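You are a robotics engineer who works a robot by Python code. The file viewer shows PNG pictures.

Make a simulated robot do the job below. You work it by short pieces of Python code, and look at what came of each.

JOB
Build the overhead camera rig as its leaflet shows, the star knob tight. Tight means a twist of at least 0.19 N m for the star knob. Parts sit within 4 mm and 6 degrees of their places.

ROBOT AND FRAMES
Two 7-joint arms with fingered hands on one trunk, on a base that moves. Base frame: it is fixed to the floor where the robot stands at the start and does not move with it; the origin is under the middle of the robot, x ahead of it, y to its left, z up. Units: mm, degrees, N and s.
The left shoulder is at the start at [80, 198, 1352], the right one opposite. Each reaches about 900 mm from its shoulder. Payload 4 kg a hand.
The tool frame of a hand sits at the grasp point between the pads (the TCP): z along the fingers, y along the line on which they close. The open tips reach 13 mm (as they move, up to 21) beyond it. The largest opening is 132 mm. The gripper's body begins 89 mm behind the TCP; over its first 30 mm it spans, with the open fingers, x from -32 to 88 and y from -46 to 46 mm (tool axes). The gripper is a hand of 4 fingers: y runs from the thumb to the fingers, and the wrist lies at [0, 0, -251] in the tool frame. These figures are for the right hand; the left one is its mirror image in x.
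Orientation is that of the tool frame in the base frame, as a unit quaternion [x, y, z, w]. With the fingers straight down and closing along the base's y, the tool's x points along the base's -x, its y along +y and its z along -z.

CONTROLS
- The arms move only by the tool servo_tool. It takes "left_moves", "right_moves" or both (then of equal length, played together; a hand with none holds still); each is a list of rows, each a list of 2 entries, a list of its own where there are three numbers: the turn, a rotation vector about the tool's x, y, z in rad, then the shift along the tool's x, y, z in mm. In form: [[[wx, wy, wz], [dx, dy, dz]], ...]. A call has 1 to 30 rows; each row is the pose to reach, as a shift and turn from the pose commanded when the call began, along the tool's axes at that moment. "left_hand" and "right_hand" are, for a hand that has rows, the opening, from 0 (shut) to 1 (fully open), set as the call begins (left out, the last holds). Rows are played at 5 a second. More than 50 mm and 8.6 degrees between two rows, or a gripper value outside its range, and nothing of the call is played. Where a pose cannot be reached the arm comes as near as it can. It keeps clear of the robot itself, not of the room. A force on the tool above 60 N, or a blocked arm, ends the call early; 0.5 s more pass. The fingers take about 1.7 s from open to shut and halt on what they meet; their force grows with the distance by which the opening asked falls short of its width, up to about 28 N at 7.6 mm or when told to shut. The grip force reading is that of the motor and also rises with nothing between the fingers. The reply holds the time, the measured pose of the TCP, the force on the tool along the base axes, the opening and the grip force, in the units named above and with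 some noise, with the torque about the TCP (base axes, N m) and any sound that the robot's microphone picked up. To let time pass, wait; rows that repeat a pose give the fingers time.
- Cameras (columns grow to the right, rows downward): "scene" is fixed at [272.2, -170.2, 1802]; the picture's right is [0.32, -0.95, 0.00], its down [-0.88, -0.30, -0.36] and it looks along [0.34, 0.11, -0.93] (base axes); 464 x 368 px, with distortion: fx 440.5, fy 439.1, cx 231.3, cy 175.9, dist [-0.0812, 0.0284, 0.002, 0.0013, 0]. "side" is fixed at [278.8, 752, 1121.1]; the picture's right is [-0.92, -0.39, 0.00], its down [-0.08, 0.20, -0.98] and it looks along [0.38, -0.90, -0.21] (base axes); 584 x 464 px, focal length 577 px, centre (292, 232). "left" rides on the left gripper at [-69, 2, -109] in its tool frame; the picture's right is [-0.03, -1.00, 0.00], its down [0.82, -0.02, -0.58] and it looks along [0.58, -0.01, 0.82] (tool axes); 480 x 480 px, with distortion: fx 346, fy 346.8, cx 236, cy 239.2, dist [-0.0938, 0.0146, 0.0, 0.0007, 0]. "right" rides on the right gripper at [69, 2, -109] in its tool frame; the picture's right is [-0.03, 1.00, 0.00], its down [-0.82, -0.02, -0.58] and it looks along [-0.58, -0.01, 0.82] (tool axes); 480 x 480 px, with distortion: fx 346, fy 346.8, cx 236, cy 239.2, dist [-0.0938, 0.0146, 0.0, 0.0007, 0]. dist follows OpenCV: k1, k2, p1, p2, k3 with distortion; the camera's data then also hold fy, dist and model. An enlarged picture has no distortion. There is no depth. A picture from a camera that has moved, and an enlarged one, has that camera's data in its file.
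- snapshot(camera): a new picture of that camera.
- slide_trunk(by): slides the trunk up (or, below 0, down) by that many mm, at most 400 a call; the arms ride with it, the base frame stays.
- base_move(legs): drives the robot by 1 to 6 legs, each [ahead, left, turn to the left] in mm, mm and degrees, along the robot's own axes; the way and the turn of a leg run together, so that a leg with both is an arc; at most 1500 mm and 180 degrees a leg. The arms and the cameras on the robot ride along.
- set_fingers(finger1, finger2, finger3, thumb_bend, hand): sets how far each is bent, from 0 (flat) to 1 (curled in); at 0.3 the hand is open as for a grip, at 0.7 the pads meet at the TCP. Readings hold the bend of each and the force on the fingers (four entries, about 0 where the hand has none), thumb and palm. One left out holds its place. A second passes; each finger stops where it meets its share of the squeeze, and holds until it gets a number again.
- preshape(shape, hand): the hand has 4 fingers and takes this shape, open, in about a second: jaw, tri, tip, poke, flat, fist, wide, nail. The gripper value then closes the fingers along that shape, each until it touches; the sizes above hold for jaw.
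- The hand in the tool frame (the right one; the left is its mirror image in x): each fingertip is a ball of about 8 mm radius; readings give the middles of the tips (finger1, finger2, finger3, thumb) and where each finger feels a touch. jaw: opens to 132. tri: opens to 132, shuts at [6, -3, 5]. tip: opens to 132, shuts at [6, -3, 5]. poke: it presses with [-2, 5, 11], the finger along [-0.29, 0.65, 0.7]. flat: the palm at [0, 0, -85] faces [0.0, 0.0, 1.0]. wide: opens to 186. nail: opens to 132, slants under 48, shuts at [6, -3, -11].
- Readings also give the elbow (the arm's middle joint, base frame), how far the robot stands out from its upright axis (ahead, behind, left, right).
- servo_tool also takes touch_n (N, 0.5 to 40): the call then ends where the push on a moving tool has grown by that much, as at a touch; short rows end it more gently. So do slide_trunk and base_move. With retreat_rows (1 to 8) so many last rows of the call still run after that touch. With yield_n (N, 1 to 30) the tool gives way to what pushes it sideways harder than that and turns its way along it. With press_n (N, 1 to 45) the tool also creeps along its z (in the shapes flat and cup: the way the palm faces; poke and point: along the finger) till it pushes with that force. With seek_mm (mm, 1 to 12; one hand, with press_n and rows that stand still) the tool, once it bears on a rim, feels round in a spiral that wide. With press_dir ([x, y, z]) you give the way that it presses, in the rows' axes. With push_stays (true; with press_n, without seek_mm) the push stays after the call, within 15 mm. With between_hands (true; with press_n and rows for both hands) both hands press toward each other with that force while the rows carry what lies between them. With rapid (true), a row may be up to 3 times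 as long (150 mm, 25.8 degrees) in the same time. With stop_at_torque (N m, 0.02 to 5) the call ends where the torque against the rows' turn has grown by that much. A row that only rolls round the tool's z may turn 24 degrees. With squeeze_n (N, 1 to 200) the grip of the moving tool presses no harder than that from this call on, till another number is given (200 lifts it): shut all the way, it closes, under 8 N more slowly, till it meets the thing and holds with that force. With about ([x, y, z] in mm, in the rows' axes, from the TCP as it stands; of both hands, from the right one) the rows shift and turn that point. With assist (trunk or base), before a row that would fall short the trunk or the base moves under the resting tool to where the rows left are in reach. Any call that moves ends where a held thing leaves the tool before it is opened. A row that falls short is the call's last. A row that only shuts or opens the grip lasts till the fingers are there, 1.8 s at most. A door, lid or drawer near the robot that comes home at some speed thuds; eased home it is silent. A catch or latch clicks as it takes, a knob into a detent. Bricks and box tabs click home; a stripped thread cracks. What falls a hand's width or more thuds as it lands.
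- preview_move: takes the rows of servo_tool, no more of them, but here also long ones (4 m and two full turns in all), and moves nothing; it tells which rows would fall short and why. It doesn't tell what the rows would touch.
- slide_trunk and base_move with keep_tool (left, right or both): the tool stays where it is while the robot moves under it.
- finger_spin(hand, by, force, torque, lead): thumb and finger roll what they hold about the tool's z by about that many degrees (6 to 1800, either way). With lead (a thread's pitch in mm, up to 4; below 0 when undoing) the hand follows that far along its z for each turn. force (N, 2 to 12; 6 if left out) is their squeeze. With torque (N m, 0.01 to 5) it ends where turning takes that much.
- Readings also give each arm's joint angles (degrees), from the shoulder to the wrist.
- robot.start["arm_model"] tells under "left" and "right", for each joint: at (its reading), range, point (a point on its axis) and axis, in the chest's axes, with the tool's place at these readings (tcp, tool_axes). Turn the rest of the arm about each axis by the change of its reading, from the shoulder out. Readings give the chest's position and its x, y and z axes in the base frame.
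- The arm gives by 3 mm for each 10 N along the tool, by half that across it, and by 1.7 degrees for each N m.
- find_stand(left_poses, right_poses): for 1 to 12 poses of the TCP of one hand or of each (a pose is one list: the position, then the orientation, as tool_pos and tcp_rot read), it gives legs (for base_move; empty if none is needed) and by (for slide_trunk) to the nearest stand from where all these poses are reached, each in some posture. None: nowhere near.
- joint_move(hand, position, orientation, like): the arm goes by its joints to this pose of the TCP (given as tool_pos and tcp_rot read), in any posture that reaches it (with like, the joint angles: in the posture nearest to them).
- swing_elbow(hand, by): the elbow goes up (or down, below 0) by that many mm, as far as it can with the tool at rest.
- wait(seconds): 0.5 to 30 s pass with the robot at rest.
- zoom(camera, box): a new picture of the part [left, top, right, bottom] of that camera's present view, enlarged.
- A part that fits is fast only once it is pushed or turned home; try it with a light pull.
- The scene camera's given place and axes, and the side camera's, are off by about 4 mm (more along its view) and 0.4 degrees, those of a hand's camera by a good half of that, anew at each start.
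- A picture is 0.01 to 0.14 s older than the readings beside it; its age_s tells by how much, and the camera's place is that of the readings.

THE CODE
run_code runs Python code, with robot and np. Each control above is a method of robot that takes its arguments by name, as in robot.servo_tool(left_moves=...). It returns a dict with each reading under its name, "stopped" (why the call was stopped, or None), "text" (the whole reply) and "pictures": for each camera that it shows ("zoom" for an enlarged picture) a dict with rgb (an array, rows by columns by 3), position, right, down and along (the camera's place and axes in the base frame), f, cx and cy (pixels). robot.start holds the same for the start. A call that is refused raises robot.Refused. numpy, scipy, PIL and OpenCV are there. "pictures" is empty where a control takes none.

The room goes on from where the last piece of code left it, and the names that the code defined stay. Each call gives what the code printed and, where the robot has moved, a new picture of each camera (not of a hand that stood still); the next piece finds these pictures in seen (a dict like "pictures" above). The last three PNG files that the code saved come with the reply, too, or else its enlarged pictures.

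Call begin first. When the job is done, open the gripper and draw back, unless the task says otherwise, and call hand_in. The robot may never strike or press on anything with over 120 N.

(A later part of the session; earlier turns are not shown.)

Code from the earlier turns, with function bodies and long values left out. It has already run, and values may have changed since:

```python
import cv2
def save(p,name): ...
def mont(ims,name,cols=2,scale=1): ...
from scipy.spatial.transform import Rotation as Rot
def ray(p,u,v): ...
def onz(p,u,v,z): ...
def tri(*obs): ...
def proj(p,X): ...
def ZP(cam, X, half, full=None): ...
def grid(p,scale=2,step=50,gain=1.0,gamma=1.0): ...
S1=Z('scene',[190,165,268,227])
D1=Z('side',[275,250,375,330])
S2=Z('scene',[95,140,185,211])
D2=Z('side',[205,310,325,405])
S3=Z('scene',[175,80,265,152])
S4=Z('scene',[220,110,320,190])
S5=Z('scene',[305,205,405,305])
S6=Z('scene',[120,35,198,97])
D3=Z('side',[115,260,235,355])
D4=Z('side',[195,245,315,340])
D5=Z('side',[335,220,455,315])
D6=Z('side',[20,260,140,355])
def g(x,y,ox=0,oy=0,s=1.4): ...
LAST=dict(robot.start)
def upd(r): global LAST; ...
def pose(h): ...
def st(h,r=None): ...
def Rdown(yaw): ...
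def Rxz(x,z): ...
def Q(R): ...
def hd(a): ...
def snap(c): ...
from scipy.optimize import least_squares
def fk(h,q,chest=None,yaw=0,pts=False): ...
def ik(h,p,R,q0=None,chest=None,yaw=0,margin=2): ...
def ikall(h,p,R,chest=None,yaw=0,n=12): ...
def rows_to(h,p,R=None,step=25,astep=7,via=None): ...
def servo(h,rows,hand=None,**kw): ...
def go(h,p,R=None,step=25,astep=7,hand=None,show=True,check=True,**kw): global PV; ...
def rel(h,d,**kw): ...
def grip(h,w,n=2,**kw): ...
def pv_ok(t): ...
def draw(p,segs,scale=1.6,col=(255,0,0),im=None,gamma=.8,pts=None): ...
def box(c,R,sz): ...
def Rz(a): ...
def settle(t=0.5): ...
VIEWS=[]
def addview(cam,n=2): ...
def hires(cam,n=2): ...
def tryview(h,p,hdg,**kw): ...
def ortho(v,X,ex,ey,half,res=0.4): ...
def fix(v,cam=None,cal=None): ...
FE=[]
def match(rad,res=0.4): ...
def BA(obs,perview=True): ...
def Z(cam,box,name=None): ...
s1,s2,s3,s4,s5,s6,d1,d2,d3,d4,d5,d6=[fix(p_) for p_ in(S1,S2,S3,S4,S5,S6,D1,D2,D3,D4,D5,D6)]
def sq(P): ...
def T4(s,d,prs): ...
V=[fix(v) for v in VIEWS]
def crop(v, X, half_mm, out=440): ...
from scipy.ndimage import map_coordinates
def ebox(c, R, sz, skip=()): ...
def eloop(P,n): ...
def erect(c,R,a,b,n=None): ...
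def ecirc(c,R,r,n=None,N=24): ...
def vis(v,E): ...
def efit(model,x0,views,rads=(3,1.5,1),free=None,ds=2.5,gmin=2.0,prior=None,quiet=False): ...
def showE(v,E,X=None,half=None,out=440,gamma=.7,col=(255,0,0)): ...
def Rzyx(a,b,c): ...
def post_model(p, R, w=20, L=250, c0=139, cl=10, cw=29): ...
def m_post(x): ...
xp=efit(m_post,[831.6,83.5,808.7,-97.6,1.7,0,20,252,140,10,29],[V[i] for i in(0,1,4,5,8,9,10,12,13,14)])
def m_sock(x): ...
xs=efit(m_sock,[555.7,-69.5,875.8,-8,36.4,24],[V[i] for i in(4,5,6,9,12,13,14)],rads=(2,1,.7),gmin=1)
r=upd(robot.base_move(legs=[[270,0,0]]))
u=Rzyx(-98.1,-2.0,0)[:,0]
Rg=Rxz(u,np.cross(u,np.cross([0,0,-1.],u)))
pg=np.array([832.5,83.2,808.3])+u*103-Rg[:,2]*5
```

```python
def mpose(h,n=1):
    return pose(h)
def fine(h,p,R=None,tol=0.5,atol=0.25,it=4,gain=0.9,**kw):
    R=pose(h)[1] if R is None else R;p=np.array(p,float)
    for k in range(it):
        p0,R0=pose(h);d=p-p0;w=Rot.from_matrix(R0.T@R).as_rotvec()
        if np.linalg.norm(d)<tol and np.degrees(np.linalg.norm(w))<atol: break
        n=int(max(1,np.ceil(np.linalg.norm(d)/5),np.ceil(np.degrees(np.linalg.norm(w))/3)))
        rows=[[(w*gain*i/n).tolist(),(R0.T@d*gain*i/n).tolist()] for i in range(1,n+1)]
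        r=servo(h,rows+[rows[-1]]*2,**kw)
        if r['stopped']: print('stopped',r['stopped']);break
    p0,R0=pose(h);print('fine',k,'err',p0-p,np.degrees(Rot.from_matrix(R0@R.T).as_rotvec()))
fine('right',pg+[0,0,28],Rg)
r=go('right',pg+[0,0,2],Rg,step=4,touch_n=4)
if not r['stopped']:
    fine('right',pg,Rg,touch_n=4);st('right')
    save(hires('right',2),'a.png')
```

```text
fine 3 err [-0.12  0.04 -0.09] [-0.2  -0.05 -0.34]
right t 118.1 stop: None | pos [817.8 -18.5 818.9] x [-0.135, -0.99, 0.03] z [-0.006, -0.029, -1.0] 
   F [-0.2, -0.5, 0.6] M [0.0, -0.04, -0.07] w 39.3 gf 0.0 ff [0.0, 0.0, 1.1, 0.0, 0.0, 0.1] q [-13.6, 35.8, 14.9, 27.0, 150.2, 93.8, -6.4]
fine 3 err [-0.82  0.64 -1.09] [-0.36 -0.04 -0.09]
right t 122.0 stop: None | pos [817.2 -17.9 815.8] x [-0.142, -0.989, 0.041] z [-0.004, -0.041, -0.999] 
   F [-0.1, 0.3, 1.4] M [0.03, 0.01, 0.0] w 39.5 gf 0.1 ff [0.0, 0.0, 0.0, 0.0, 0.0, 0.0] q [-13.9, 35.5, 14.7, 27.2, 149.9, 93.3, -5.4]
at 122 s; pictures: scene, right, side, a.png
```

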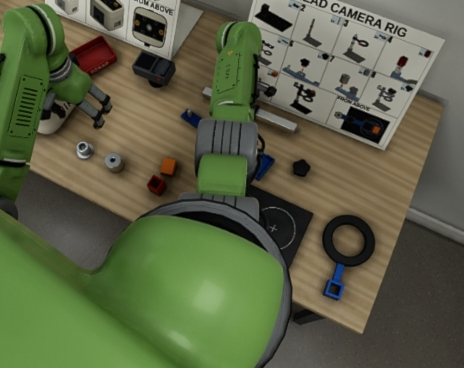

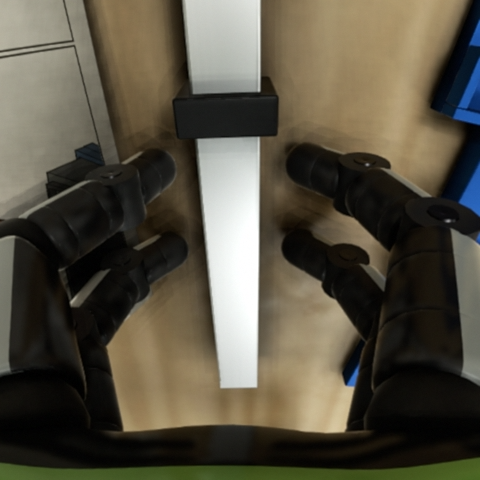

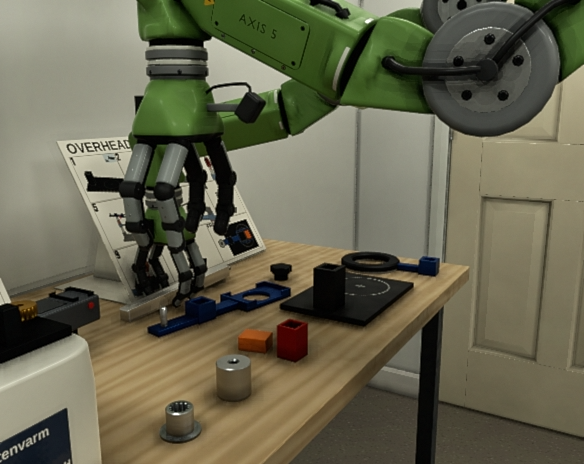

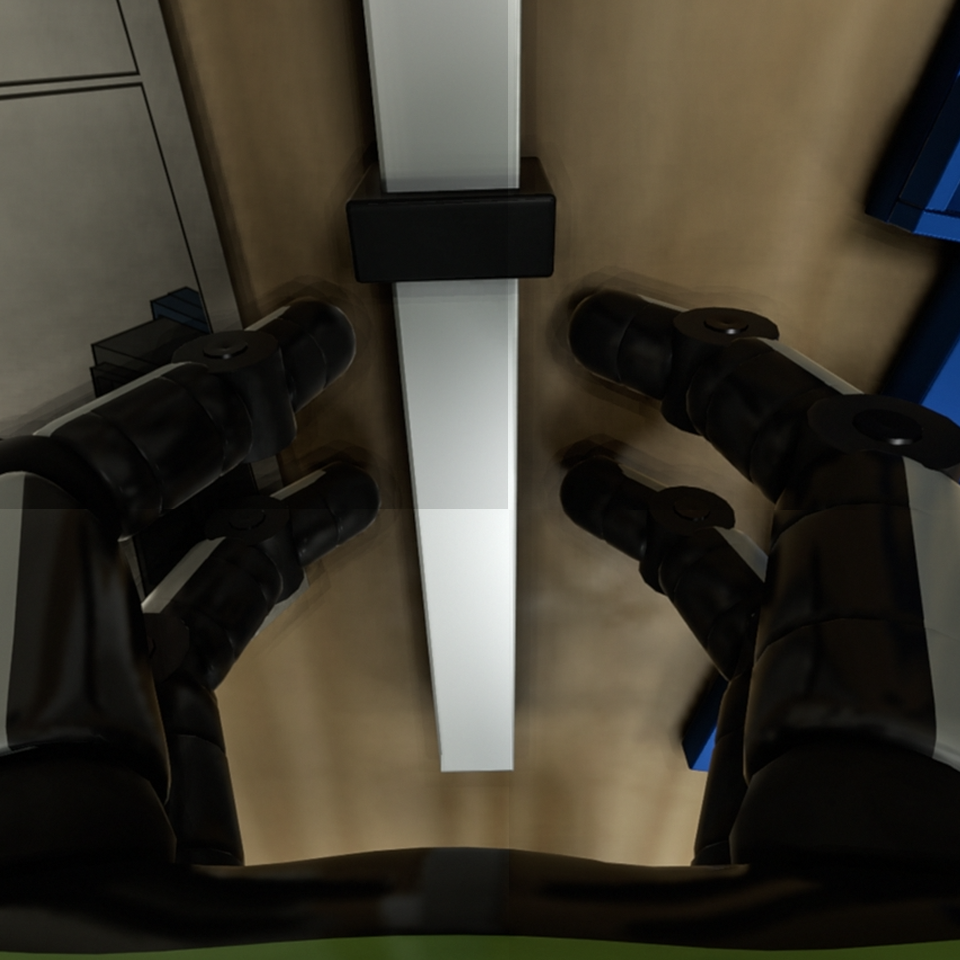

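```python
r=grip('right',0.0,n=5);st('right');print(r['right_fingertips']);print(r['text'])
r=rel('right',[-4,0,25],step=5);settle();st('right');print(LAST['right_fingertips'])
```

```text
right t 123.8 stop: None | pos [817.1 -17.9 815.4] x [-0.142, -0.989, 0.039] z [-0.003, -0.039, -0.999] 
   F [0.0, 0.5, 0.0] M [0.06, -0.01, -0.04] w 17.3 gf 27.8 ff [25.4, 24.5, 24.5, 0.0, 25.3, 0.0] q [-13.9, 35.5, 14.7, 27.2, 150.0, 93.2, -5.4]
[[18.1, 14.2, 5.2], [-17.8, 15.7, 3.8], [-17.6, -15.7, 4.0], [17.8, -14.4, 4.3]]
time: 123.8
left_tool_pos: [600.8, 261.1, 999.6]
left_tcp_rot: [1.0, -0.002, 0.0, 0.001]
left_force: [0.4, 0.5, 0.2]
left_mean force: [-0.11, 0.04, -0.04]
left_moment: [-0.04, -0.02, 0.0]
left_width: 65.9
left_finger_force: 0.1
left_shape: jaw
left_bend: [0.5, 0.5, 0.5, 0.5]
left_finger forces: [0.0, 0.1, 0.0, 0.0, 0.0, 0.0]
left_fingertips: [[-17.8, 39.9, 5.5], [17.8, 41.4, 4.9], [18.4, -40.6, 5.5], [-17.5, -40.9, 5.0]]
left_joint angles: [0.8, -41.9, 78.2, 80.1, 111.7, 157.6, 20.7]
left_elbow: [306.1, 257.7, 1145.6]
right_tool_pos: [817.1, -17.9, 815.4]
right_tcp_rot: [-0.655, 0.756, -0.014, -0.014]
right_force: [0.0, 0.5, 0.0]
right_mean force: [-0.13, -0.12, 0.13]
right_moment: [0.06, -0.01, -0.04]
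right_width: 17.3
right_finger_force: 27.8
right_shape: jaw
right_bend: [0.67, 0.67, 0.67, 0.65]
right_finger forces: [25.4, 24.5, 24.5, 0.0, 25.3, 0.0]
right_fingertips: [[18.1, 14.2, 5.2], [-17.8, 15.7, 3.8], [-17.6, -15.7, 4.0], [17.8, -14.4, 4.3]]
right_touch: [[18.1, 10.1, 5.1], [-18.1, 10.5, 4.2], [-17.9, -10.4, 4.1], [18.0, -10.9, 4.3]]
right_joint angles: [-13.9, 35.5, 14.7, 27.2, 150.0, 93.2, -5.4]
right_elbow: [535.0, -74.9, 1171.5]
right joints allow a turn about the tool's z of: [180.0, -170.0]
trunk travel left (down, up): [-796.0, 44.0]
robot x, y, heading: [213.7, 56.4, 0.0]
stands out: [665.0, 275.0, 275.0, 279.0]
chest position: [215.4, 60.0, 1387.1]
chest axes: [[1.0, -0.0007, -0.0024], [0.0007, 1.0, -0.0004], [0.0024, 0.0004, 1.0]]
right t 125.4 stop: None | pos [813.4 -17.4 842.7] x [-0.142, -0.989, 0.037] z [-0.003, -0.037, -0.999] 
   F [-0.3, 0.8, -2.0] M [0.08, 0.0, -0.01] w 17.3 gf 27.7 ff [25.4, 24.5, 24.7, 0.0, 25.3, 0.0] q [-14.0, 29.2, 22.8, 31.5, 146.6, 101.2, -9.0]
right t 125.9 stop: None | pos [813.3 -17.4 842.4] x [-0.142, -0.989, 0.037] z [-0.003, -0.037, -0.999] 
   F [0.4, 0.2, -1.5] M [0.06, -0.01, 0.0] w 17.3 gf 27.8 ff [25.4, 24.5, 24.7, 0.1, 25.3, 0.1] q [-14.0, 29.2, 22.8, 31.4, 146.6, 101.2, -9.0]
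[[18.1, 14.2, 5.2], [-17.8, 15.7, 3.8], [-17.6, -15.7, 4.0], [17.8, -14.4, 4.3]]
at 126 s; pictures: scene, right, side
```

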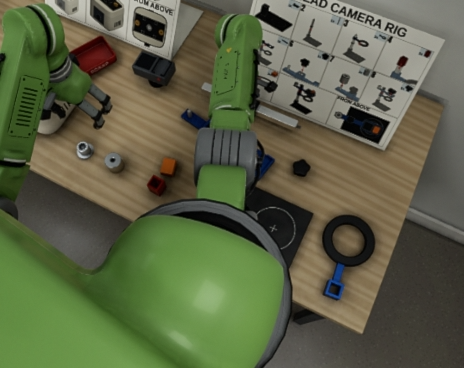

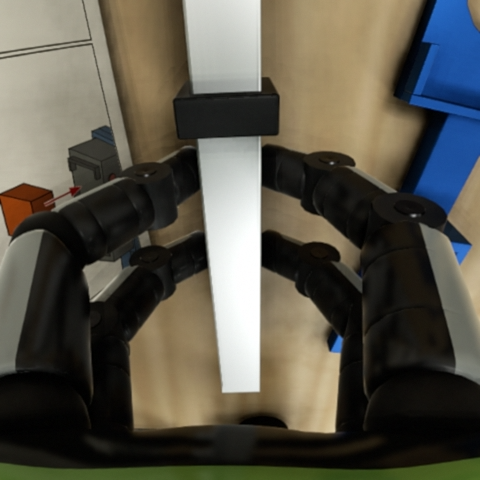

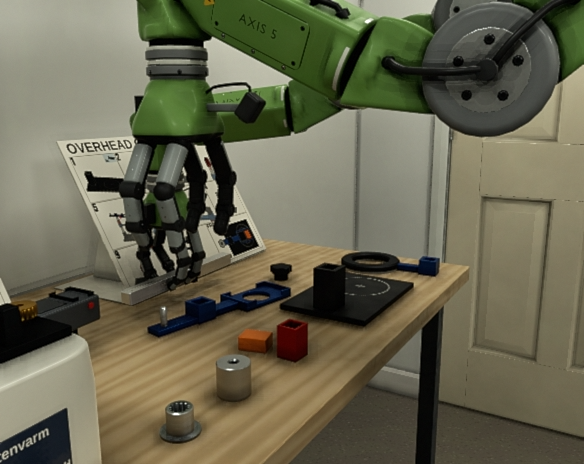

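```python
go('right',[760,-20,930],Rg,step=15,show=False)
go('right',[690,-60,990],Rdown(-98),step=20)
r=upd(robot.base_move(legs=[[-230,0,0]]));print(r['stopped'],r['robot x, y, heading'],r['chest position']);st('right')
SOCK=np.array([555.1,-70.0,875.4]);SY=-7.9
for nm,a in[('fwd',SY),('left',SY+90)]:
  for ch in [(-15,60,1387),(-15,60,1250),(-15,60,1150),(-100,60,1250),(80,60,1200),(80,0,1200)]:
    RB=Rxz([0,0,1],hd(a));out=ikall('right',SOCK+[0,0,70],RB,chest=ch,n=8)
    out=sorted(out,key=lambda q:q[5]<0)
    print(nm,ch,[np.round(q).astype(int).tolist() for q in (out[:1]+out[-1:])])
```

```text
right t 129.6 stop: None | pos [690.9 -62.2 988.7] x [-0.137, -0.991, -0.002] z [-0.005, 0.003, -1.0] 
   F [0.2, -0.5, -1.5] M [0.04, 0.0, -0.01] w 17.3 gf 27.8 ff [25.5, 24.6, 24.7, 0.1, 25.3, 0.0] q [-10.9, -18.2, 74.3, 54.7, 123.2, 143.9, -38.3]
None [-19.3, 60.7, 0.2] [-18.3, 59.6, 1389.9]
right t 132.0 stop: None | pos [458.6 -60.6 990.2] x [-0.137, -0.991, -0.003] z [-0.003, 0.003, -1.0] 
   F [0.7, -0.3, -1.5] M [0.05, 0.01, 0.0] w 17.3 gf 28.1 ff [25.5, 24.5, 24.9, 0.0, 25.4, 0.0] q [-10.9, -18.1, 74.3, 54.5, 123.2, 143.9, -38.3]
fwd (-15, 60, 1387) [[-23, -28, 37, 61, 51, 41, 23], [-23, -22, 23, 72, -105, -40, -140]]
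fwd (-15, 60, 1250) [[-23, -49, 67, 70, 78, 36, -5], [-23, -47, 63, 74, -82, -36, -170]]
fwd (-15, 60, 1150) [[-23, -59, 83, 77, 98, 38, -30], [-23, -16, 14, 123, -36, -49, 144]]
fwd (-100, 60, 1250) [[-17, -34, 74, 45, 73, 30, 3], [-17, -31, 65, 55, -85, -29, -170]]
fwd (80, 60, 1200) [[-35, -61, 55, 102, 84, 50, -22], [-35, -31, 7, 132, -58, -53, 169]]
fwd (80, 0, 1200) [[-48, -49, 51, 99, 79, 66, -31], [-48, -58, 64, 90, -68, -66, -170]]
left (-15, 60, 1387) []
left (-15, 60, 1250) [[22, 25, 5, 62, -137, 131, 135], [22, 16, 27, 45, 137, -131, 45]]
left (-15, 60, 1150) [[22, 23, 12, 74, -132, 129, 153], [22, 13, 36, 56, 140, -130, 62]]
left (-100, 60, 1250) [[19, 61, -12, 19, -137, 124, 115], [19, 61, -11, 19, 129, -124, 22]]
left (80, 60, 1200) [[27, 7, 10, 91, -136, 138, 147], [27, -8, 41, 69, 147, -139, 66]]
left (80, 0, 1200) [[19, 1, 14, 94, -130, 125, 156], [19, -12, 41, 75, 136, -125, 58]]
at 132 s; pictures: scene, right, left, side
```

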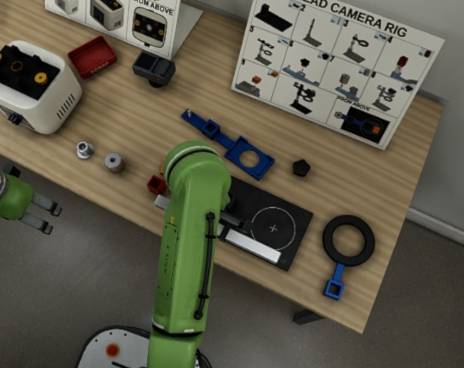

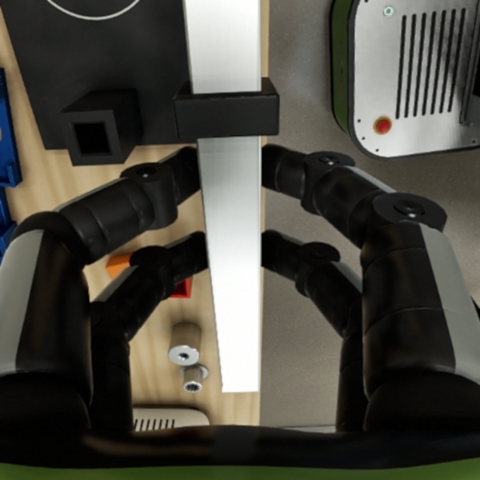

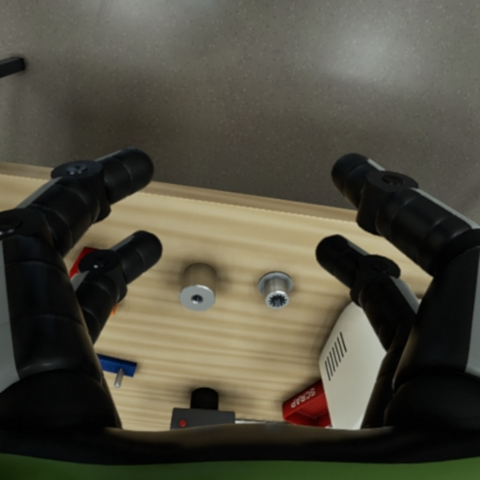

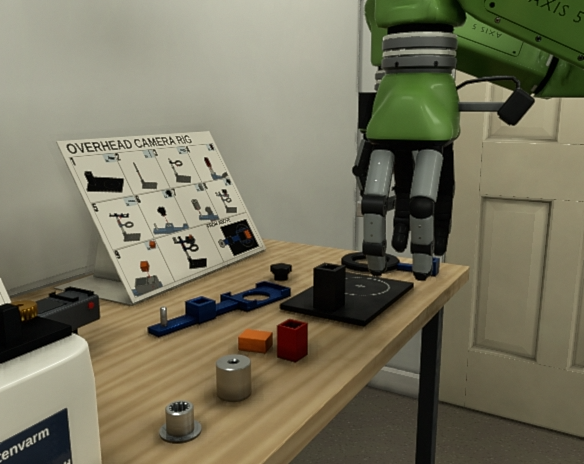

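```python
RB=Rxz([0,0,1],hd(SY))
def simpath(h,wps,n=6,q=None):
    q=np.array(LAST[h+'_joint angles']) if q is None else q;p0,R0=pose(h)
    for p,R in wps:
        w=Rot.from_matrix(R0.T@R).as_rotvec();p=np.array(p,float)
        for k in range(1,n+1):
            q,e=ik(h,p0+(p-p0)*k/n,R0@Rot.from_rotvec(w*k/n).as_matrix(),q);print(np.round(q).astype(int),round(e,1))
        p0,R0=p,R
simpath('right',[([540,-70,1040],RB)])
t=robot.preview_move(right_moves=rows_to('right',[540,-70,1040],RB));print(t['text'])
```

```text
[-19 -23  74  61 116 133 -38] 0.0
[-27 -28  71  67 110 119 -37] 0.0
[-32 -33  67  73 105 102 -33] 0.0
[-34 -37  61  76 100  83 -28] 0.0
[-32 -40  54  79  92  62 -20] 0.0
[-24 -38  43  81  75  37  -3] 0.0
every row is in reach
right fingertips at the last pose, as now bent (base frame): [[545.0, -84.0, 1058.0], [544.0, -85.0, 1022.0], [548.0, -55.0, 1022.0], [548.0, -55.0, 1058.0]]
at 132 s; pictures: scene, side
```

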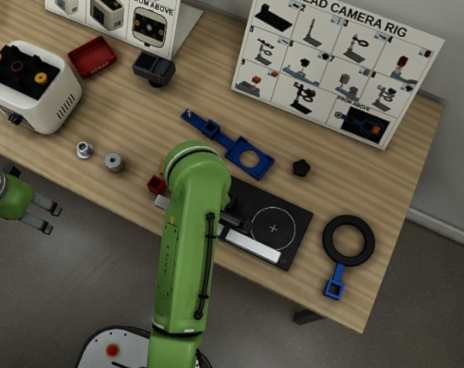

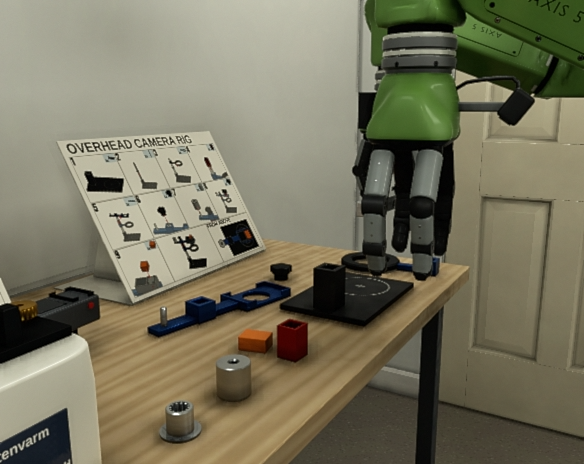

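```python
go('right',[540,-70,1040],RB,astep=5)
go('right',SOCK+[0,0,118]-5*hd(SY),RB,step=10,show=False);settle();st('right')
def cview(cam,X,half_mm):
    full=fix(snap(cam),cam);u,v=proj(full,X);H,W=full['rgb'].shape[:2]
    d=(np.array(X)-full['position'])@full['along'];hv=max(half_mm*full['f']/d,H/12);half=hv*W/H
    half=min(half,W/2);hv=min(hv,H/2)
    u=np.clip(u,half,W-half);v=np.clip(v,hv,H-hv)
    return fix(Z(cam,[round(u-half),round(v-hv),round(u+half),round(v+hv)]))
def m_postv(x): return post_model(x[:3],Rz(x[3])@Rot.from_euler('xy',x[4:6],degrees=True).as_matrix(),20.1,253.5,139.2,10.6,29.3)
p,R=pose('right');b0=p+R@[-103,0,5]
W1=[cview('side',b0+[0,0,30],55),cview('side',b0+[0,0,190],80),cview('scene',b0+[0,0,20],50),cview('scene',b0+[0,0,200],60),fix(hires('right',2))]
xv=efit(m_postv,[*b0,SY,0,0],W1,rads=(4,2,1))
mont([showE(w,m_postv(xv)+m_sock(xs)) for w in W1[:4]]+[cv2.resize(showE(W1[4],m_postv(xv)+m_sock(xs)),(464,464))],'a.png',cols=2)
```

```text
right t 137.4 stop: None | pos [ 541.8  -69.6 1039.7] x [0.004, -0.0, 1.0] z [0.99, -0.138, -0.004] 
   F [-0.3, -0.3, -2.3] M [0.04, 0.02, -0.01] w 17.1 gf 28.1 ff [25.5, 25.1, 24.9, 0.1, 25.6, 0.1] q [-23.8, -37.0, 41.9, 82.2, 76.2, 36.7, -4.2]
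right t 139.7 stop: None | pos [550.5 -71.1 993.1] x [-0.007, 0.003, 1.0] z [0.991, -0.135, 0.007] 
   F [0.9, -0.4, -2.0] M [-0.02, 0.03, 0.01] w 17.1 gf 28.5 ff [25.5, 25.1, 24.9, 0.0, 25.6, 0.0] q [-23.0, -28.9, 32.1, 77.2, 64.1, 37.3, 9.1]
fit [550.81 -72.82 888.21  -7.82  -0.38   0.74] n 462 med 0.16
at 140 s; pictures: scene, right, side, a.png
```

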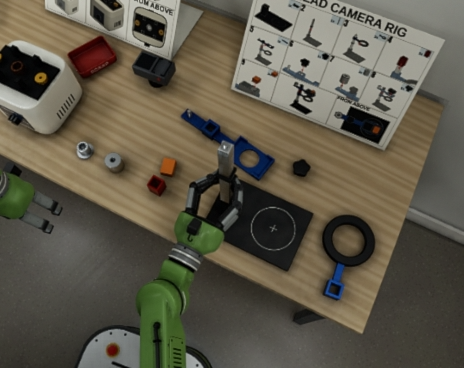

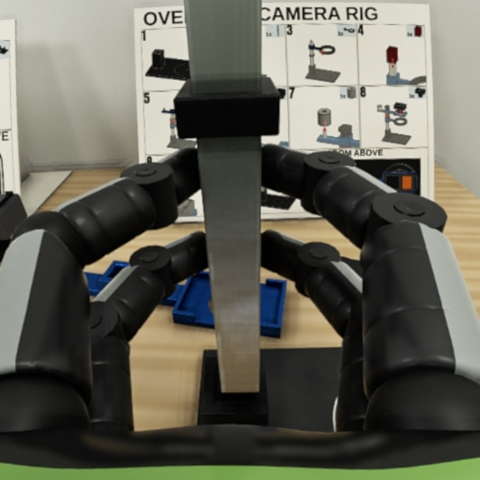

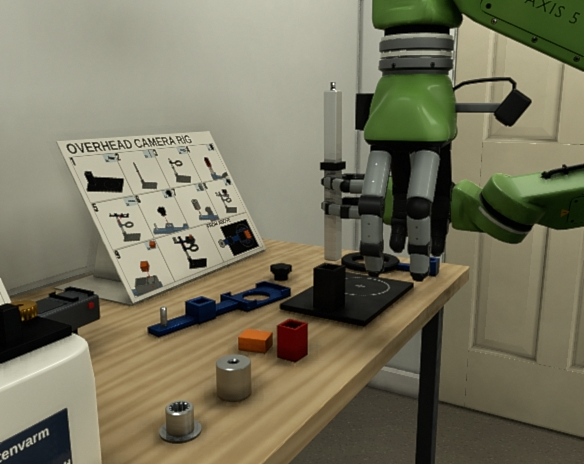

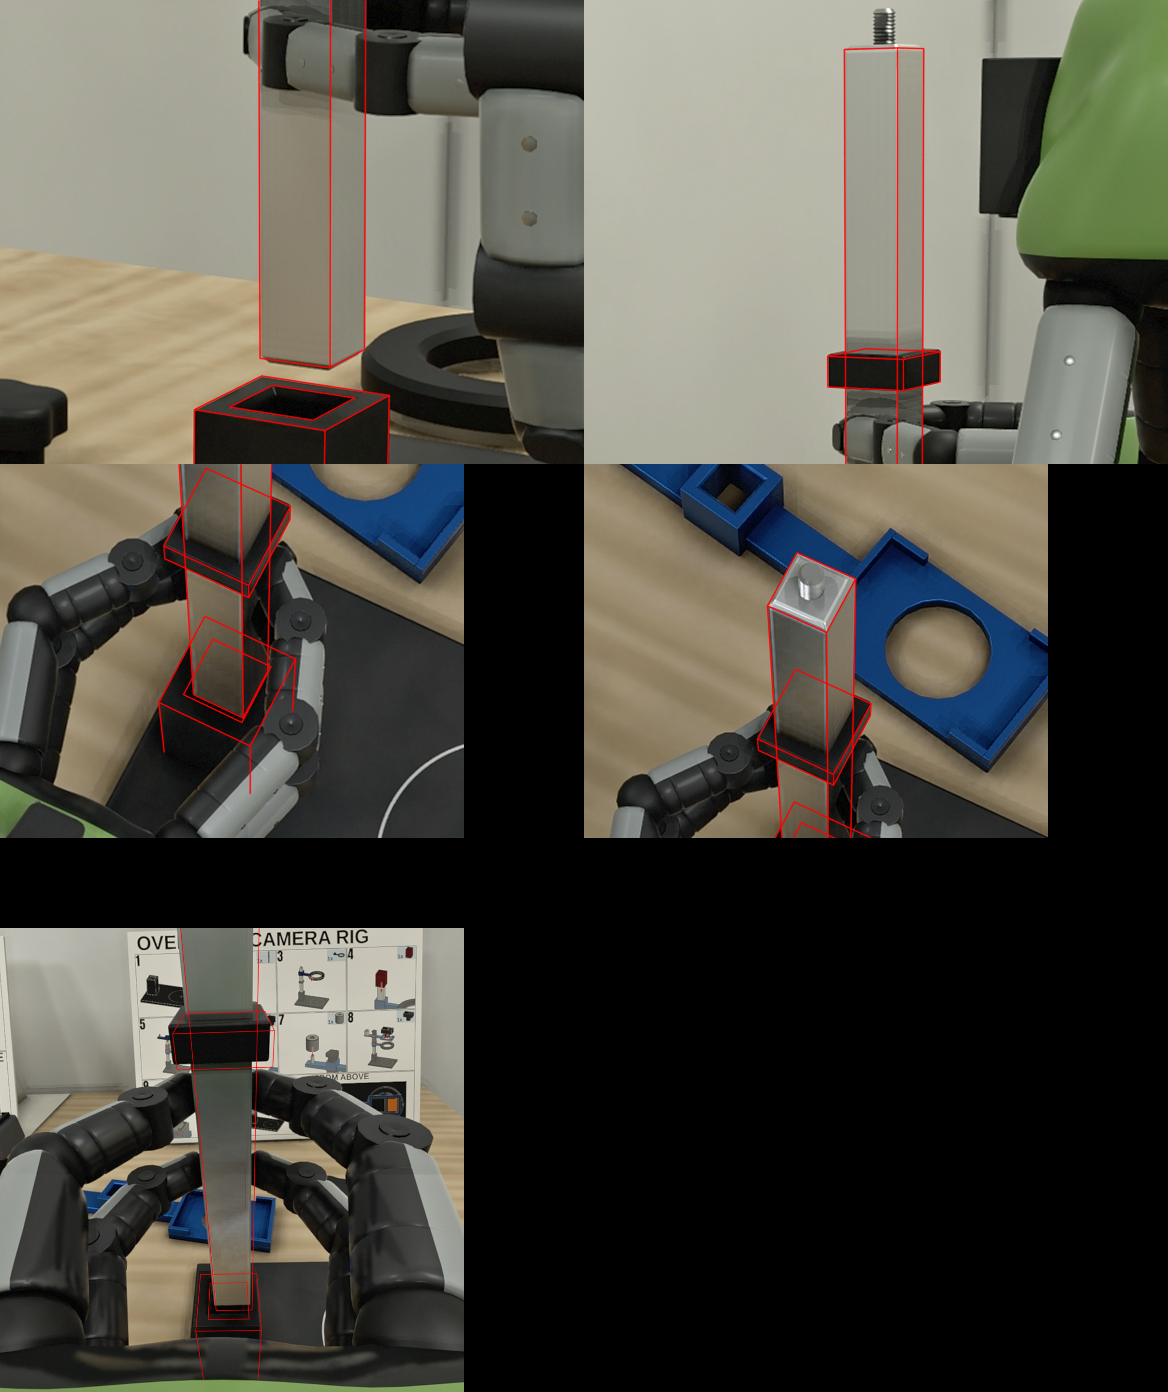

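```python
v=addview('right',3);v['gray']=cv2.cvtColor(v['rgb'],cv2.COLOR_RGB2GRAY).astype(np.float32)
for it in range(2):
    obs=match(8 if it==0 else 4);E=BA(obs)
print(E[-1][:3],np.degrees(E[-1][3:]))
V=[fix(v) for v in VIEWS]
xs=efit(m_sock,xs+[0,0,FE[-5]['X'][2]-811,0,0,0],[V[i] for i in(4,5,6,9,12,13,14)],rads=(2,1,.7),gmin=1)
W1=[fix(w) for w in W1]
xv=efit(m_postv,xv+[0,0,FE[-5]['X'][2]-811,0,0,0],W1,rads=(3,2,1))
mont([showE(W1[0],m_postv(xv)+m_sock(xs)),cv2.resize(showE(W1[4],m_postv(xv)+m_sock(xs)),(720,720))],'a.png',cols=2)
```

```text
obs 310 median res mm 0.07 per view [(2, 0.07), (23, 0.08), (25, 0.08), (2, 0.03), (17, 0.07), (6, 0.17), (2, 0.02), (21, 0.06), (10, 0.1), (9, 0.06), (27, 0.09), (2, 0.09), (17, 0.08), (62, 0.05), (58, 0.06), (27, 0.08)]
scene [3.   2.05 6.1 ] [-0.06  0.27  0.19]
side [ 3.88 -3.63 -2.91] [-0.24  0.18  0.06]
left [-2.2   1.29 -4.36] [ 0.27  0.09 -0.01]
right [ 0.87  0.93 -1.17] [-0.2  -0.05  0.12]
view errs [0.18 0.13 0.2  0.04 0.05 0.02]
cross [ 538.67 -188.43  813.17] 0
circle [ 538.71 -188.43  813.17] 0
cw [569.57 218.84 840.72] 0
armsl [730.61  29.81 830.34] 0
hole [693.93 -82.48 800.42] 0
obs 309 median res mm 0.07 per view [(2, 0.07), (22, 0.07), (25, 0.07), (2, 0.03), (17, 0.06), (6, 0.17), (2, 0.02), (21, 0.06), (10, 0.1), (9, 0.08), (27, 0.09), (2, 0.06), (17, 0.08), (62, 0.06), (58, 0.06), (27, 0.07)]
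scene [3.13 1.93 6.11] [-0.07  0.26  0.19]
side [ 3.75 -3.59 -2.88] [-0.24  0.19  0.06]
left [-2.22  1.27 -4.33] [ 0.26  0.1  -0.02]
right [ 0.86  0.9  -1.12] [-0.2  -0.05  0.12]
view errs [0.18 0.13 0.2  0.04 0.05 0.01]
cross [ 538.69 -188.43  813.17] 0
circle [ 538.72 -188.43  813.17] 0
cw [569.59 218.84 840.75] 0
armsl [730.59  29.78 830.38] 0
hole [693.93 -82.49 800.42] 0
[ 0.13  0.01 -0.12] [0.01 0.04 0.02]
fit [555.21 -69.93 877.55  -7.9   37.49  23.93] n 868 med 0.17
fit [550.99 -72.7  889.81  -7.82  -0.38   0.78] n 493 med 0.19
at 140 s; pictures: a.png
```

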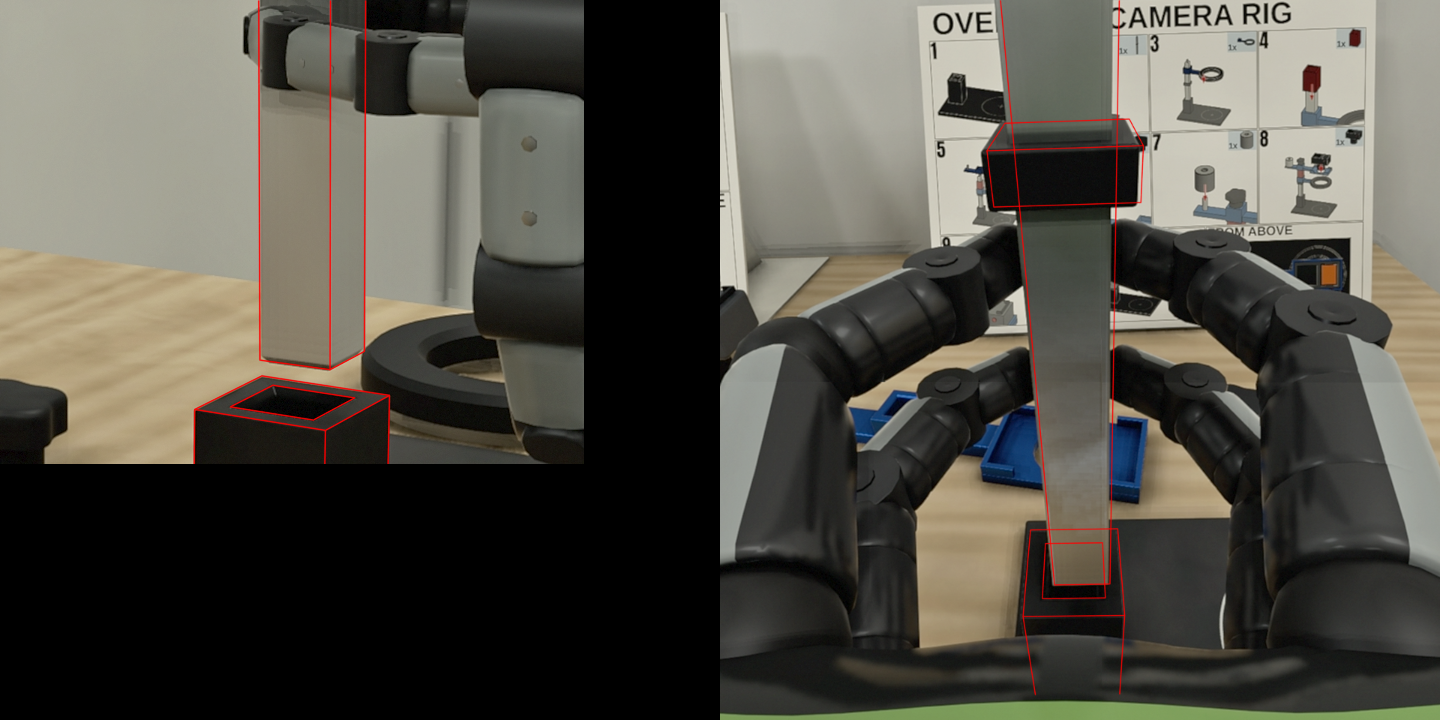

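```python
SOCK=xs[:3].copy();SY=xs[3];TAB=801.0;PLATE=813.2
def m_sock(x):
    R=Rz(x[3]);return ebox([x[0],x[1],(x[2]+PLATE)/2],R,[x[4],x[4],x[2]-PLATE],skip=[(2,-1)])+erect(x[:3],R,x[5],x[5])
def R6(x): return Rz(x[3])@Rot.from_euler('xy',x[4:6],degrees=True).as_matrix()
HELD={}
def sethold(h,x):
    p,R=pose(h);HELD[h]=(R.T@(np.array(x[:3])-p),R.T@R6(x));print('in hand',HELD[h][0])
def toolfor(h,pp,Rp):
    t,Q_=HELD[h];R=Rp@Q_.T;return np.array(pp,float)-R@t,R
def partnow(h):
    p,R=pose(h);t,Q_=HELD[h];Rp=R@Q_;e=Rot.from_matrix(Rp).as_euler('yxz',degrees=True)
    return np.r_[p+R@t,e[2],e[1],e[0]]
def finep(h,pp,Rp,tol=0.4,atol=0.3,it=5,gain=0.8,**kw):
    # bring the held part's own origin to pp
    pt,Rt=toolfor(h,pp,Rp)
    for k in range(it):
        p0,R0=pose(h);w=Rot.from_matrix(R0.T@Rt).as_rotvec();e=np.array(pp)-partnow(h)[:3]
        if np.linalg.norm(e*[1,1,.4])<tol and np.degrees(np.linalg.norm(w))<atol: break
        if np.degrees(np.linalg.norm(w))<atol: w=w*0
        gn=1 if np.linalg.norm(e)>3 else gain
        w=w*gn;R1=R0@Rot.from_rotvec(w).as_matrix();d=(partnow(h)[:3]+gn*e)-R1@HELD[h][0]-p0
        n=int(max(1,np.ceil(np.linalg.norm(d)/5),np.ceil(np.degrees(np.linalg.norm(w))/3)))
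        rows=[[(w*i/n).tolist(),(R0.T@d*i/n).tolist()] for i in range(1,n+1)]
        r=servo(h,rows+[rows[-1]]*2,**kw)
        if r['stopped']: print('stopped',r['stopped']);break
    x=partnow(h);print('finep',k,'err',x[:3]-pp,'ang',np.degrees(Rot.from_matrix(R6(x)@Rp.T).as_rotvec()))
sethold('right',xv+[0,0.4,0,0,0,0]);print(partnow('right'))
finep('right',SOCK+[0,0,4],Rz(SY))
b0=partnow('right')
W1=[cview('side',b0[:3]+[0,0,10],40),cview('side',b0[:3]+[0,0,190],80),cview('scene',b0[:3]+[0,0,20],50),cview('scene',b0[:3]+[0,0,200],60),cview('right',b0[:3]+[0,0,10],35)]
xv=efit(m_postv,b0,W1,rads=(2,1));print(b0)
mont([showE(W1[i],m_postv(xv)+m_sock(xs),gamma=.55) for i in(0,4)],'a.png',cols=2)
```

```text
in hand [-103.3     0.88   -0.1 ]
[550.99 -72.3  889.81  -7.82  -0.38   0.78]
finep 4 err [-0.21 -0.04  0.37] ang [ 0.08 -0.01  0.17]
fit [555.27 -71.42 882.2   -8.16  -0.08  -0.  ] n 428 med 0.14
[555.   -69.97 881.92  -7.74   0.08  -0.  ]
at 143 s; pictures: scene, right, side, a.png
```

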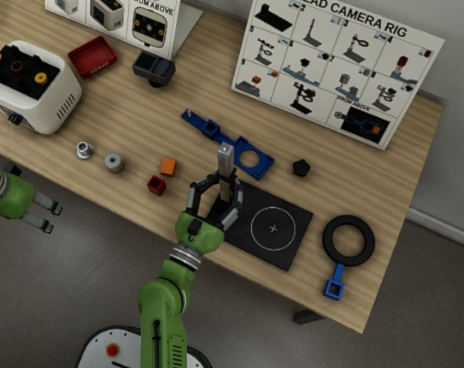

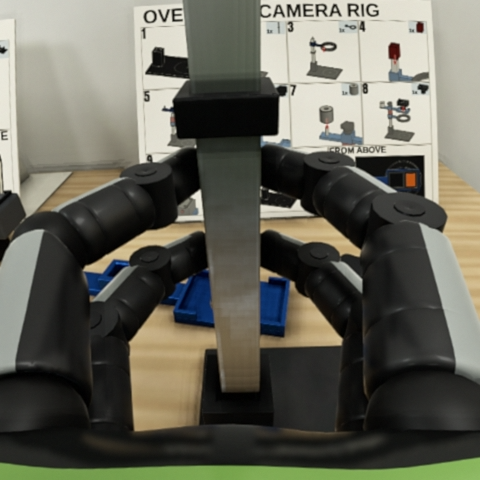

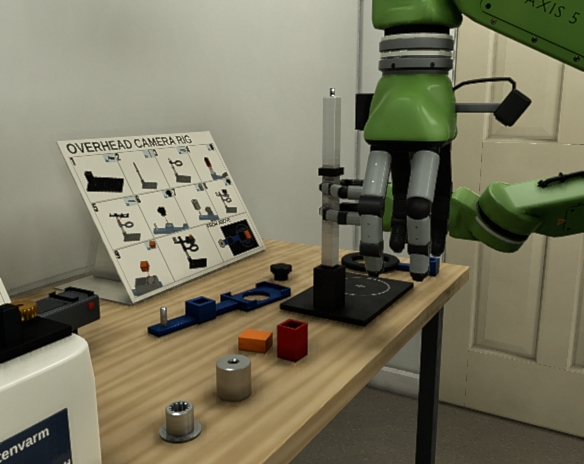

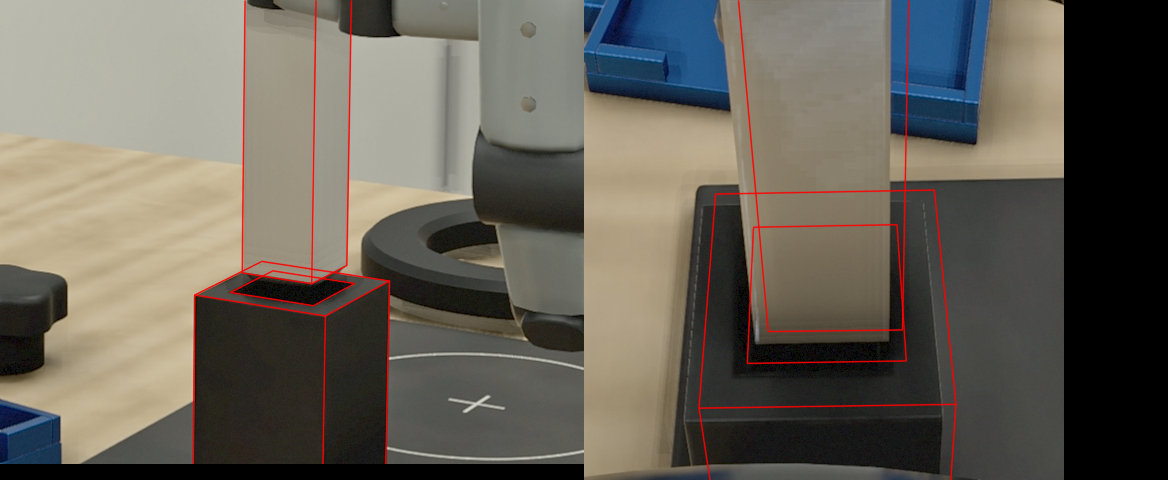

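```python
for k in range(5):
    r=settle(0.5);p,R=pose('right');s_=snap('right')
    print(p,np.degrees(Rot.from_matrix(R@RB.T).as_rotvec()),s_['position'],np.array(s_['along']).round(4).tolist(),r['right_joint angles'],r['chest position'])
b0=partnow('right')
W1=[cview('side',b0[:3]+[0,0,10],40),cview('side',b0[:3]+[0,0,190],80),cview('scene',b0[:3]+[0,0,20],50),cview('scene',b0[:3]+[0,0,200],60),cview('right',b0[:3]+[0,0,10],35)]
xv=efit(m_postv,b0,W1[:4],rads=(2,1));print(b0)
mont([showE(W1[i],m_postv(xv)+m_sock(xs),gamma=.55) for i in(2,4)],'a.png',cols=2)
```

```text
[553.  -69.4 985.3] [ 0.09 -1.06  0.12] [ 442.7  -56.4 1051.3] [0.8218, -0.0939, -0.562] [-22.9, -26.5, 29.5, 75.8, 60.3, 38.2, 13.1] [-16.4, 59.9, 1390.8]
[553.  -69.4 985.3] [ 0.09 -1.06  0.12] [ 442.7  -56.4 1051.3] [0.8218, -0.094, -0.562] [-22.9, -26.5, 29.5, 75.8, 60.3, 38.2, 13.1] [-16.4, 59.9, 1390.8]
[553.  -69.4 985.3] [ 0.08 -1.14  0.11] [ 442.7  -56.4 1051.3] [0.8218, -0.0939, -0.562] [-22.9, -26.5, 29.5, 75.8, 60.3, 38.2, 13.1] [-16.4, 59.9, 1390.8]
[553.  -69.4 985.3] [ 0.08 -1.14 -0.05] [ 442.7  -56.4 1051.3] [0.8218, -0.0939, -0.562] [-22.9, -26.5, 29.5, 75.8, 60.3, 38.2, 13.1] [-16.4, 59.9, 1390.8]
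[553.  -69.4 985.3] [ 0.17 -1.07  0.03] [ 442.7  -56.4 1051.3] [0.8218, -0.0939, -0.562] [-22.9, -26.5, 29.5, 75.8, 60.3, 38.2, 13.1] [-16.4, 59.9, 1390.8]
fit [555.29 -71.46 882.36  -8.21  -0.09  -0.02] n 419 med 0.14
[554.7  -69.95 882.01  -7.9    0.07   0.16]
at 146 s; pictures: scene, side, a.png
```

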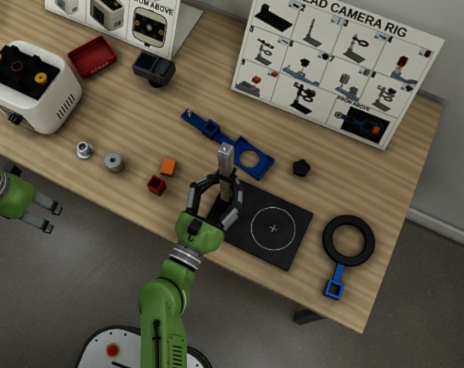

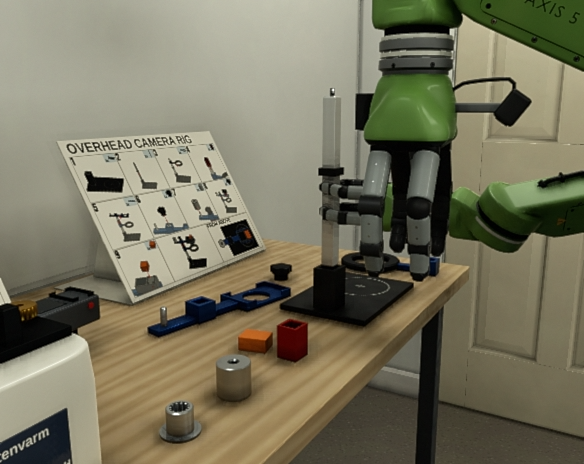

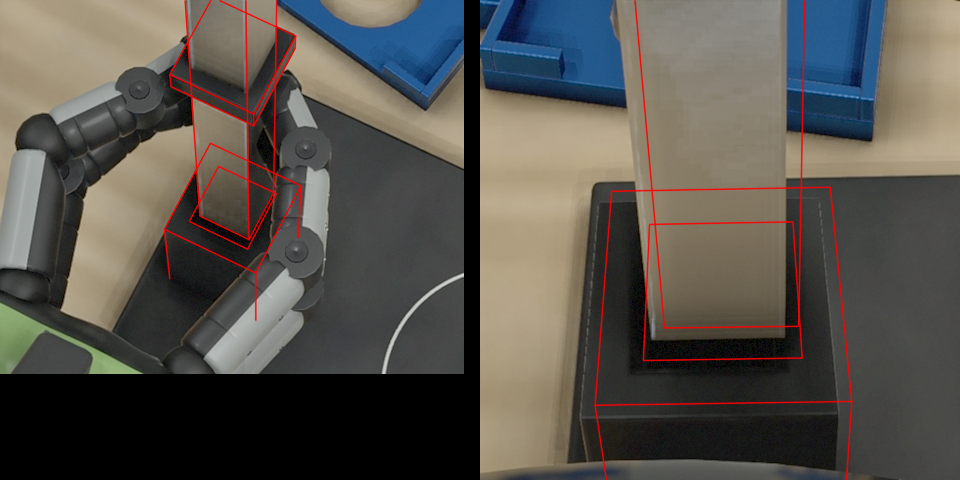

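```python
def see_post(b0):
    W=[cview('side',b0[:3]+[0,0,10],40),cview('side',b0[:3]+[0,0,190],80),cview('scene',b0[:3]+[0,0,20],50),cview('scene',b0[:3]+[0,0,200],60)]
    return efit(m_postv,b0,W,rads=(2,1))
for k in range(4):
    sethold('right',xv);finep('right',SOCK+[0,0,3],Rz(SY),it=1,gain=1,tol=0.2)
    xv=see_post(partnow('right'))
    if np.linalg.norm(xv[:2]-SOCK[:2])<0.6: break
sethold('right',xv)
def mf(h,t=0.6):
    r=settle(t);return np.array(r[h+'_mean force']) if h+'_mean force' in r else np.array(r[h+'_force'])
print('F0',mf('right'))
if np.linalg.norm(xv[:2]-SOCK[:2])<1:
    r=rel('right',[0,0,-14],step=1.5,touch_n=5);print(mf('right'),partnow('right'))
```

```text
in hand [-102.96    2.3     0.7 ]
finep 0 err [-0.82 -0.08 -1.69] ang [-0.17 -0.01 -0.23]
fit [554.97 -69.72 879.7   -8.    -0.11  -0.03] n 415 med 0.16
in hand [-102.14    1.93    1.25]
F0 [-0.15 -0.12 -1.77]
right t 149.4 stop: None | pos [553.9 -66.9 969.6] x [-0.02, -0.003, 1.0] z [0.99, -0.137, 0.019] 
   F [0.3, 0.0, -1.5] M [0.01, 0.07, 0.01] w 17.0 gf 28.4 ff [26.2, 25.1, 25.4, 0.1, 26.0, 0.1] q [-23.2, -24.1, 26.9, 73.8, 56.7, 39.6, 16.7]
[ 0.07  0.   -1.39] [556.77 -68.82 867.4   -8.    -0.11  -0.03]
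at 150 s; pictures: scene, right, side, 360_zoom.png, 362_zoom.png, 364_zoom.png
```

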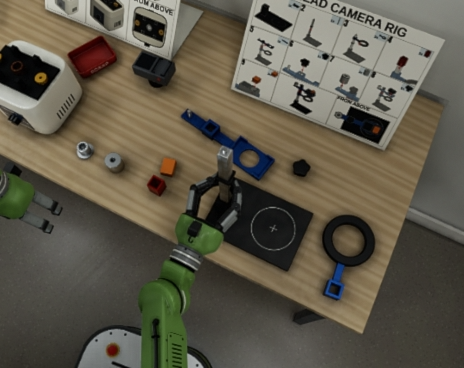

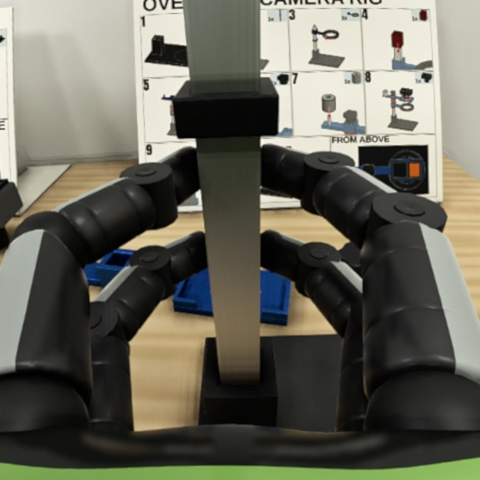

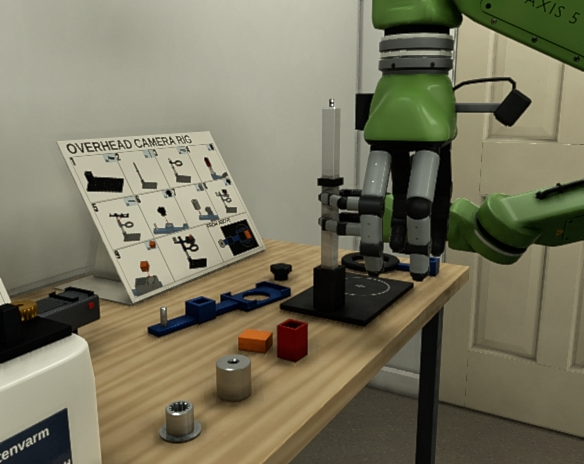

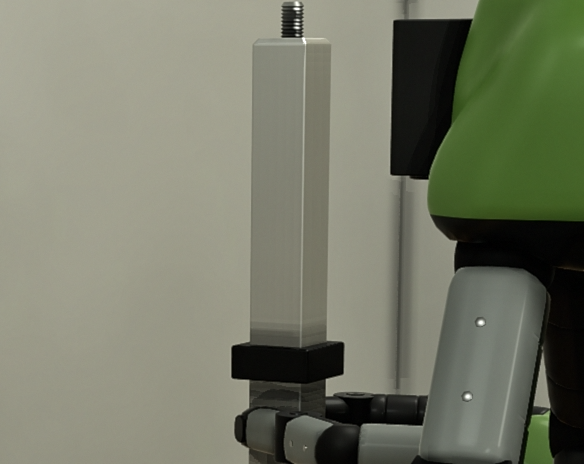

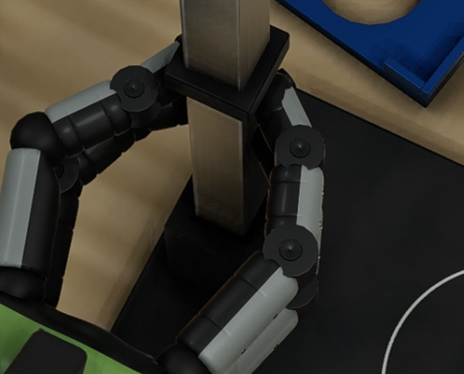

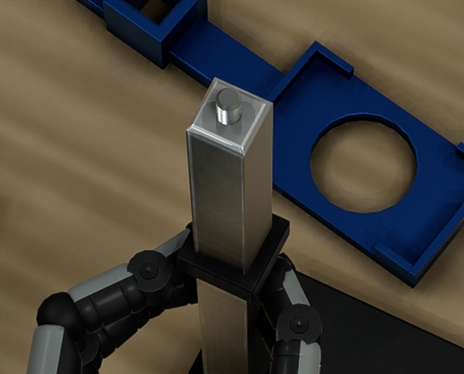

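```python
for dz in(-20,-20,-18):
    r=rel('right',[0,0,dz],step=2,touch_n=6,show=False);print(mf('right'),LAST['right_moment'],partnow('right'))
    if r['stopped']: break
xv=see_post(partnow('right'))
mont([cview('side',[555,-70,890],90)['rgb'],snap('right')['rgb']],'a.png')
```

```text
[-0.01  0.34 -1.92] [-0.03, 0.02, -0.02] [556.77 -70.63 847.5   -8.16  -0.11  -0.03]
[-0.09 -1.05 -1.64] [-0.07, 0.05, -0.01] [556.45 -69.28 827.51  -7.92  -0.18  -0.2 ]
right t 158.6 stop: stopped in row 9 (right hand): the force on the tool changed by as much as was asked; the commanded pose now lies on the row's line, as far along as the tool got | pos [553.3 -69.5 917.1] x [-0.019, -0.003, 1.0] z [0.99, -0.137, 0.018] 
   F [-0.4, -0.3, -1.0] M [-0.03, 0.0, 0.02] w 17.2 gf 28.2 ff [26.5, 25.8, 25.5, 0.1, 26.0, 0.0] q [-23.2, -16.1, 18.1, 65.4, 44.4, 44.6, 28.7]
[ 0.08 -0.7  -0.4 ] [-0.05, -0.02, -0.01] [555.97 -71.23 815.    -8.16  -0.11  -0.03]
fit [554.8  -70.25 814.85  -8.04  -0.38   0.11] n 342 med 0.17
at 159 s; pictures: scene, right, side, a.png
```

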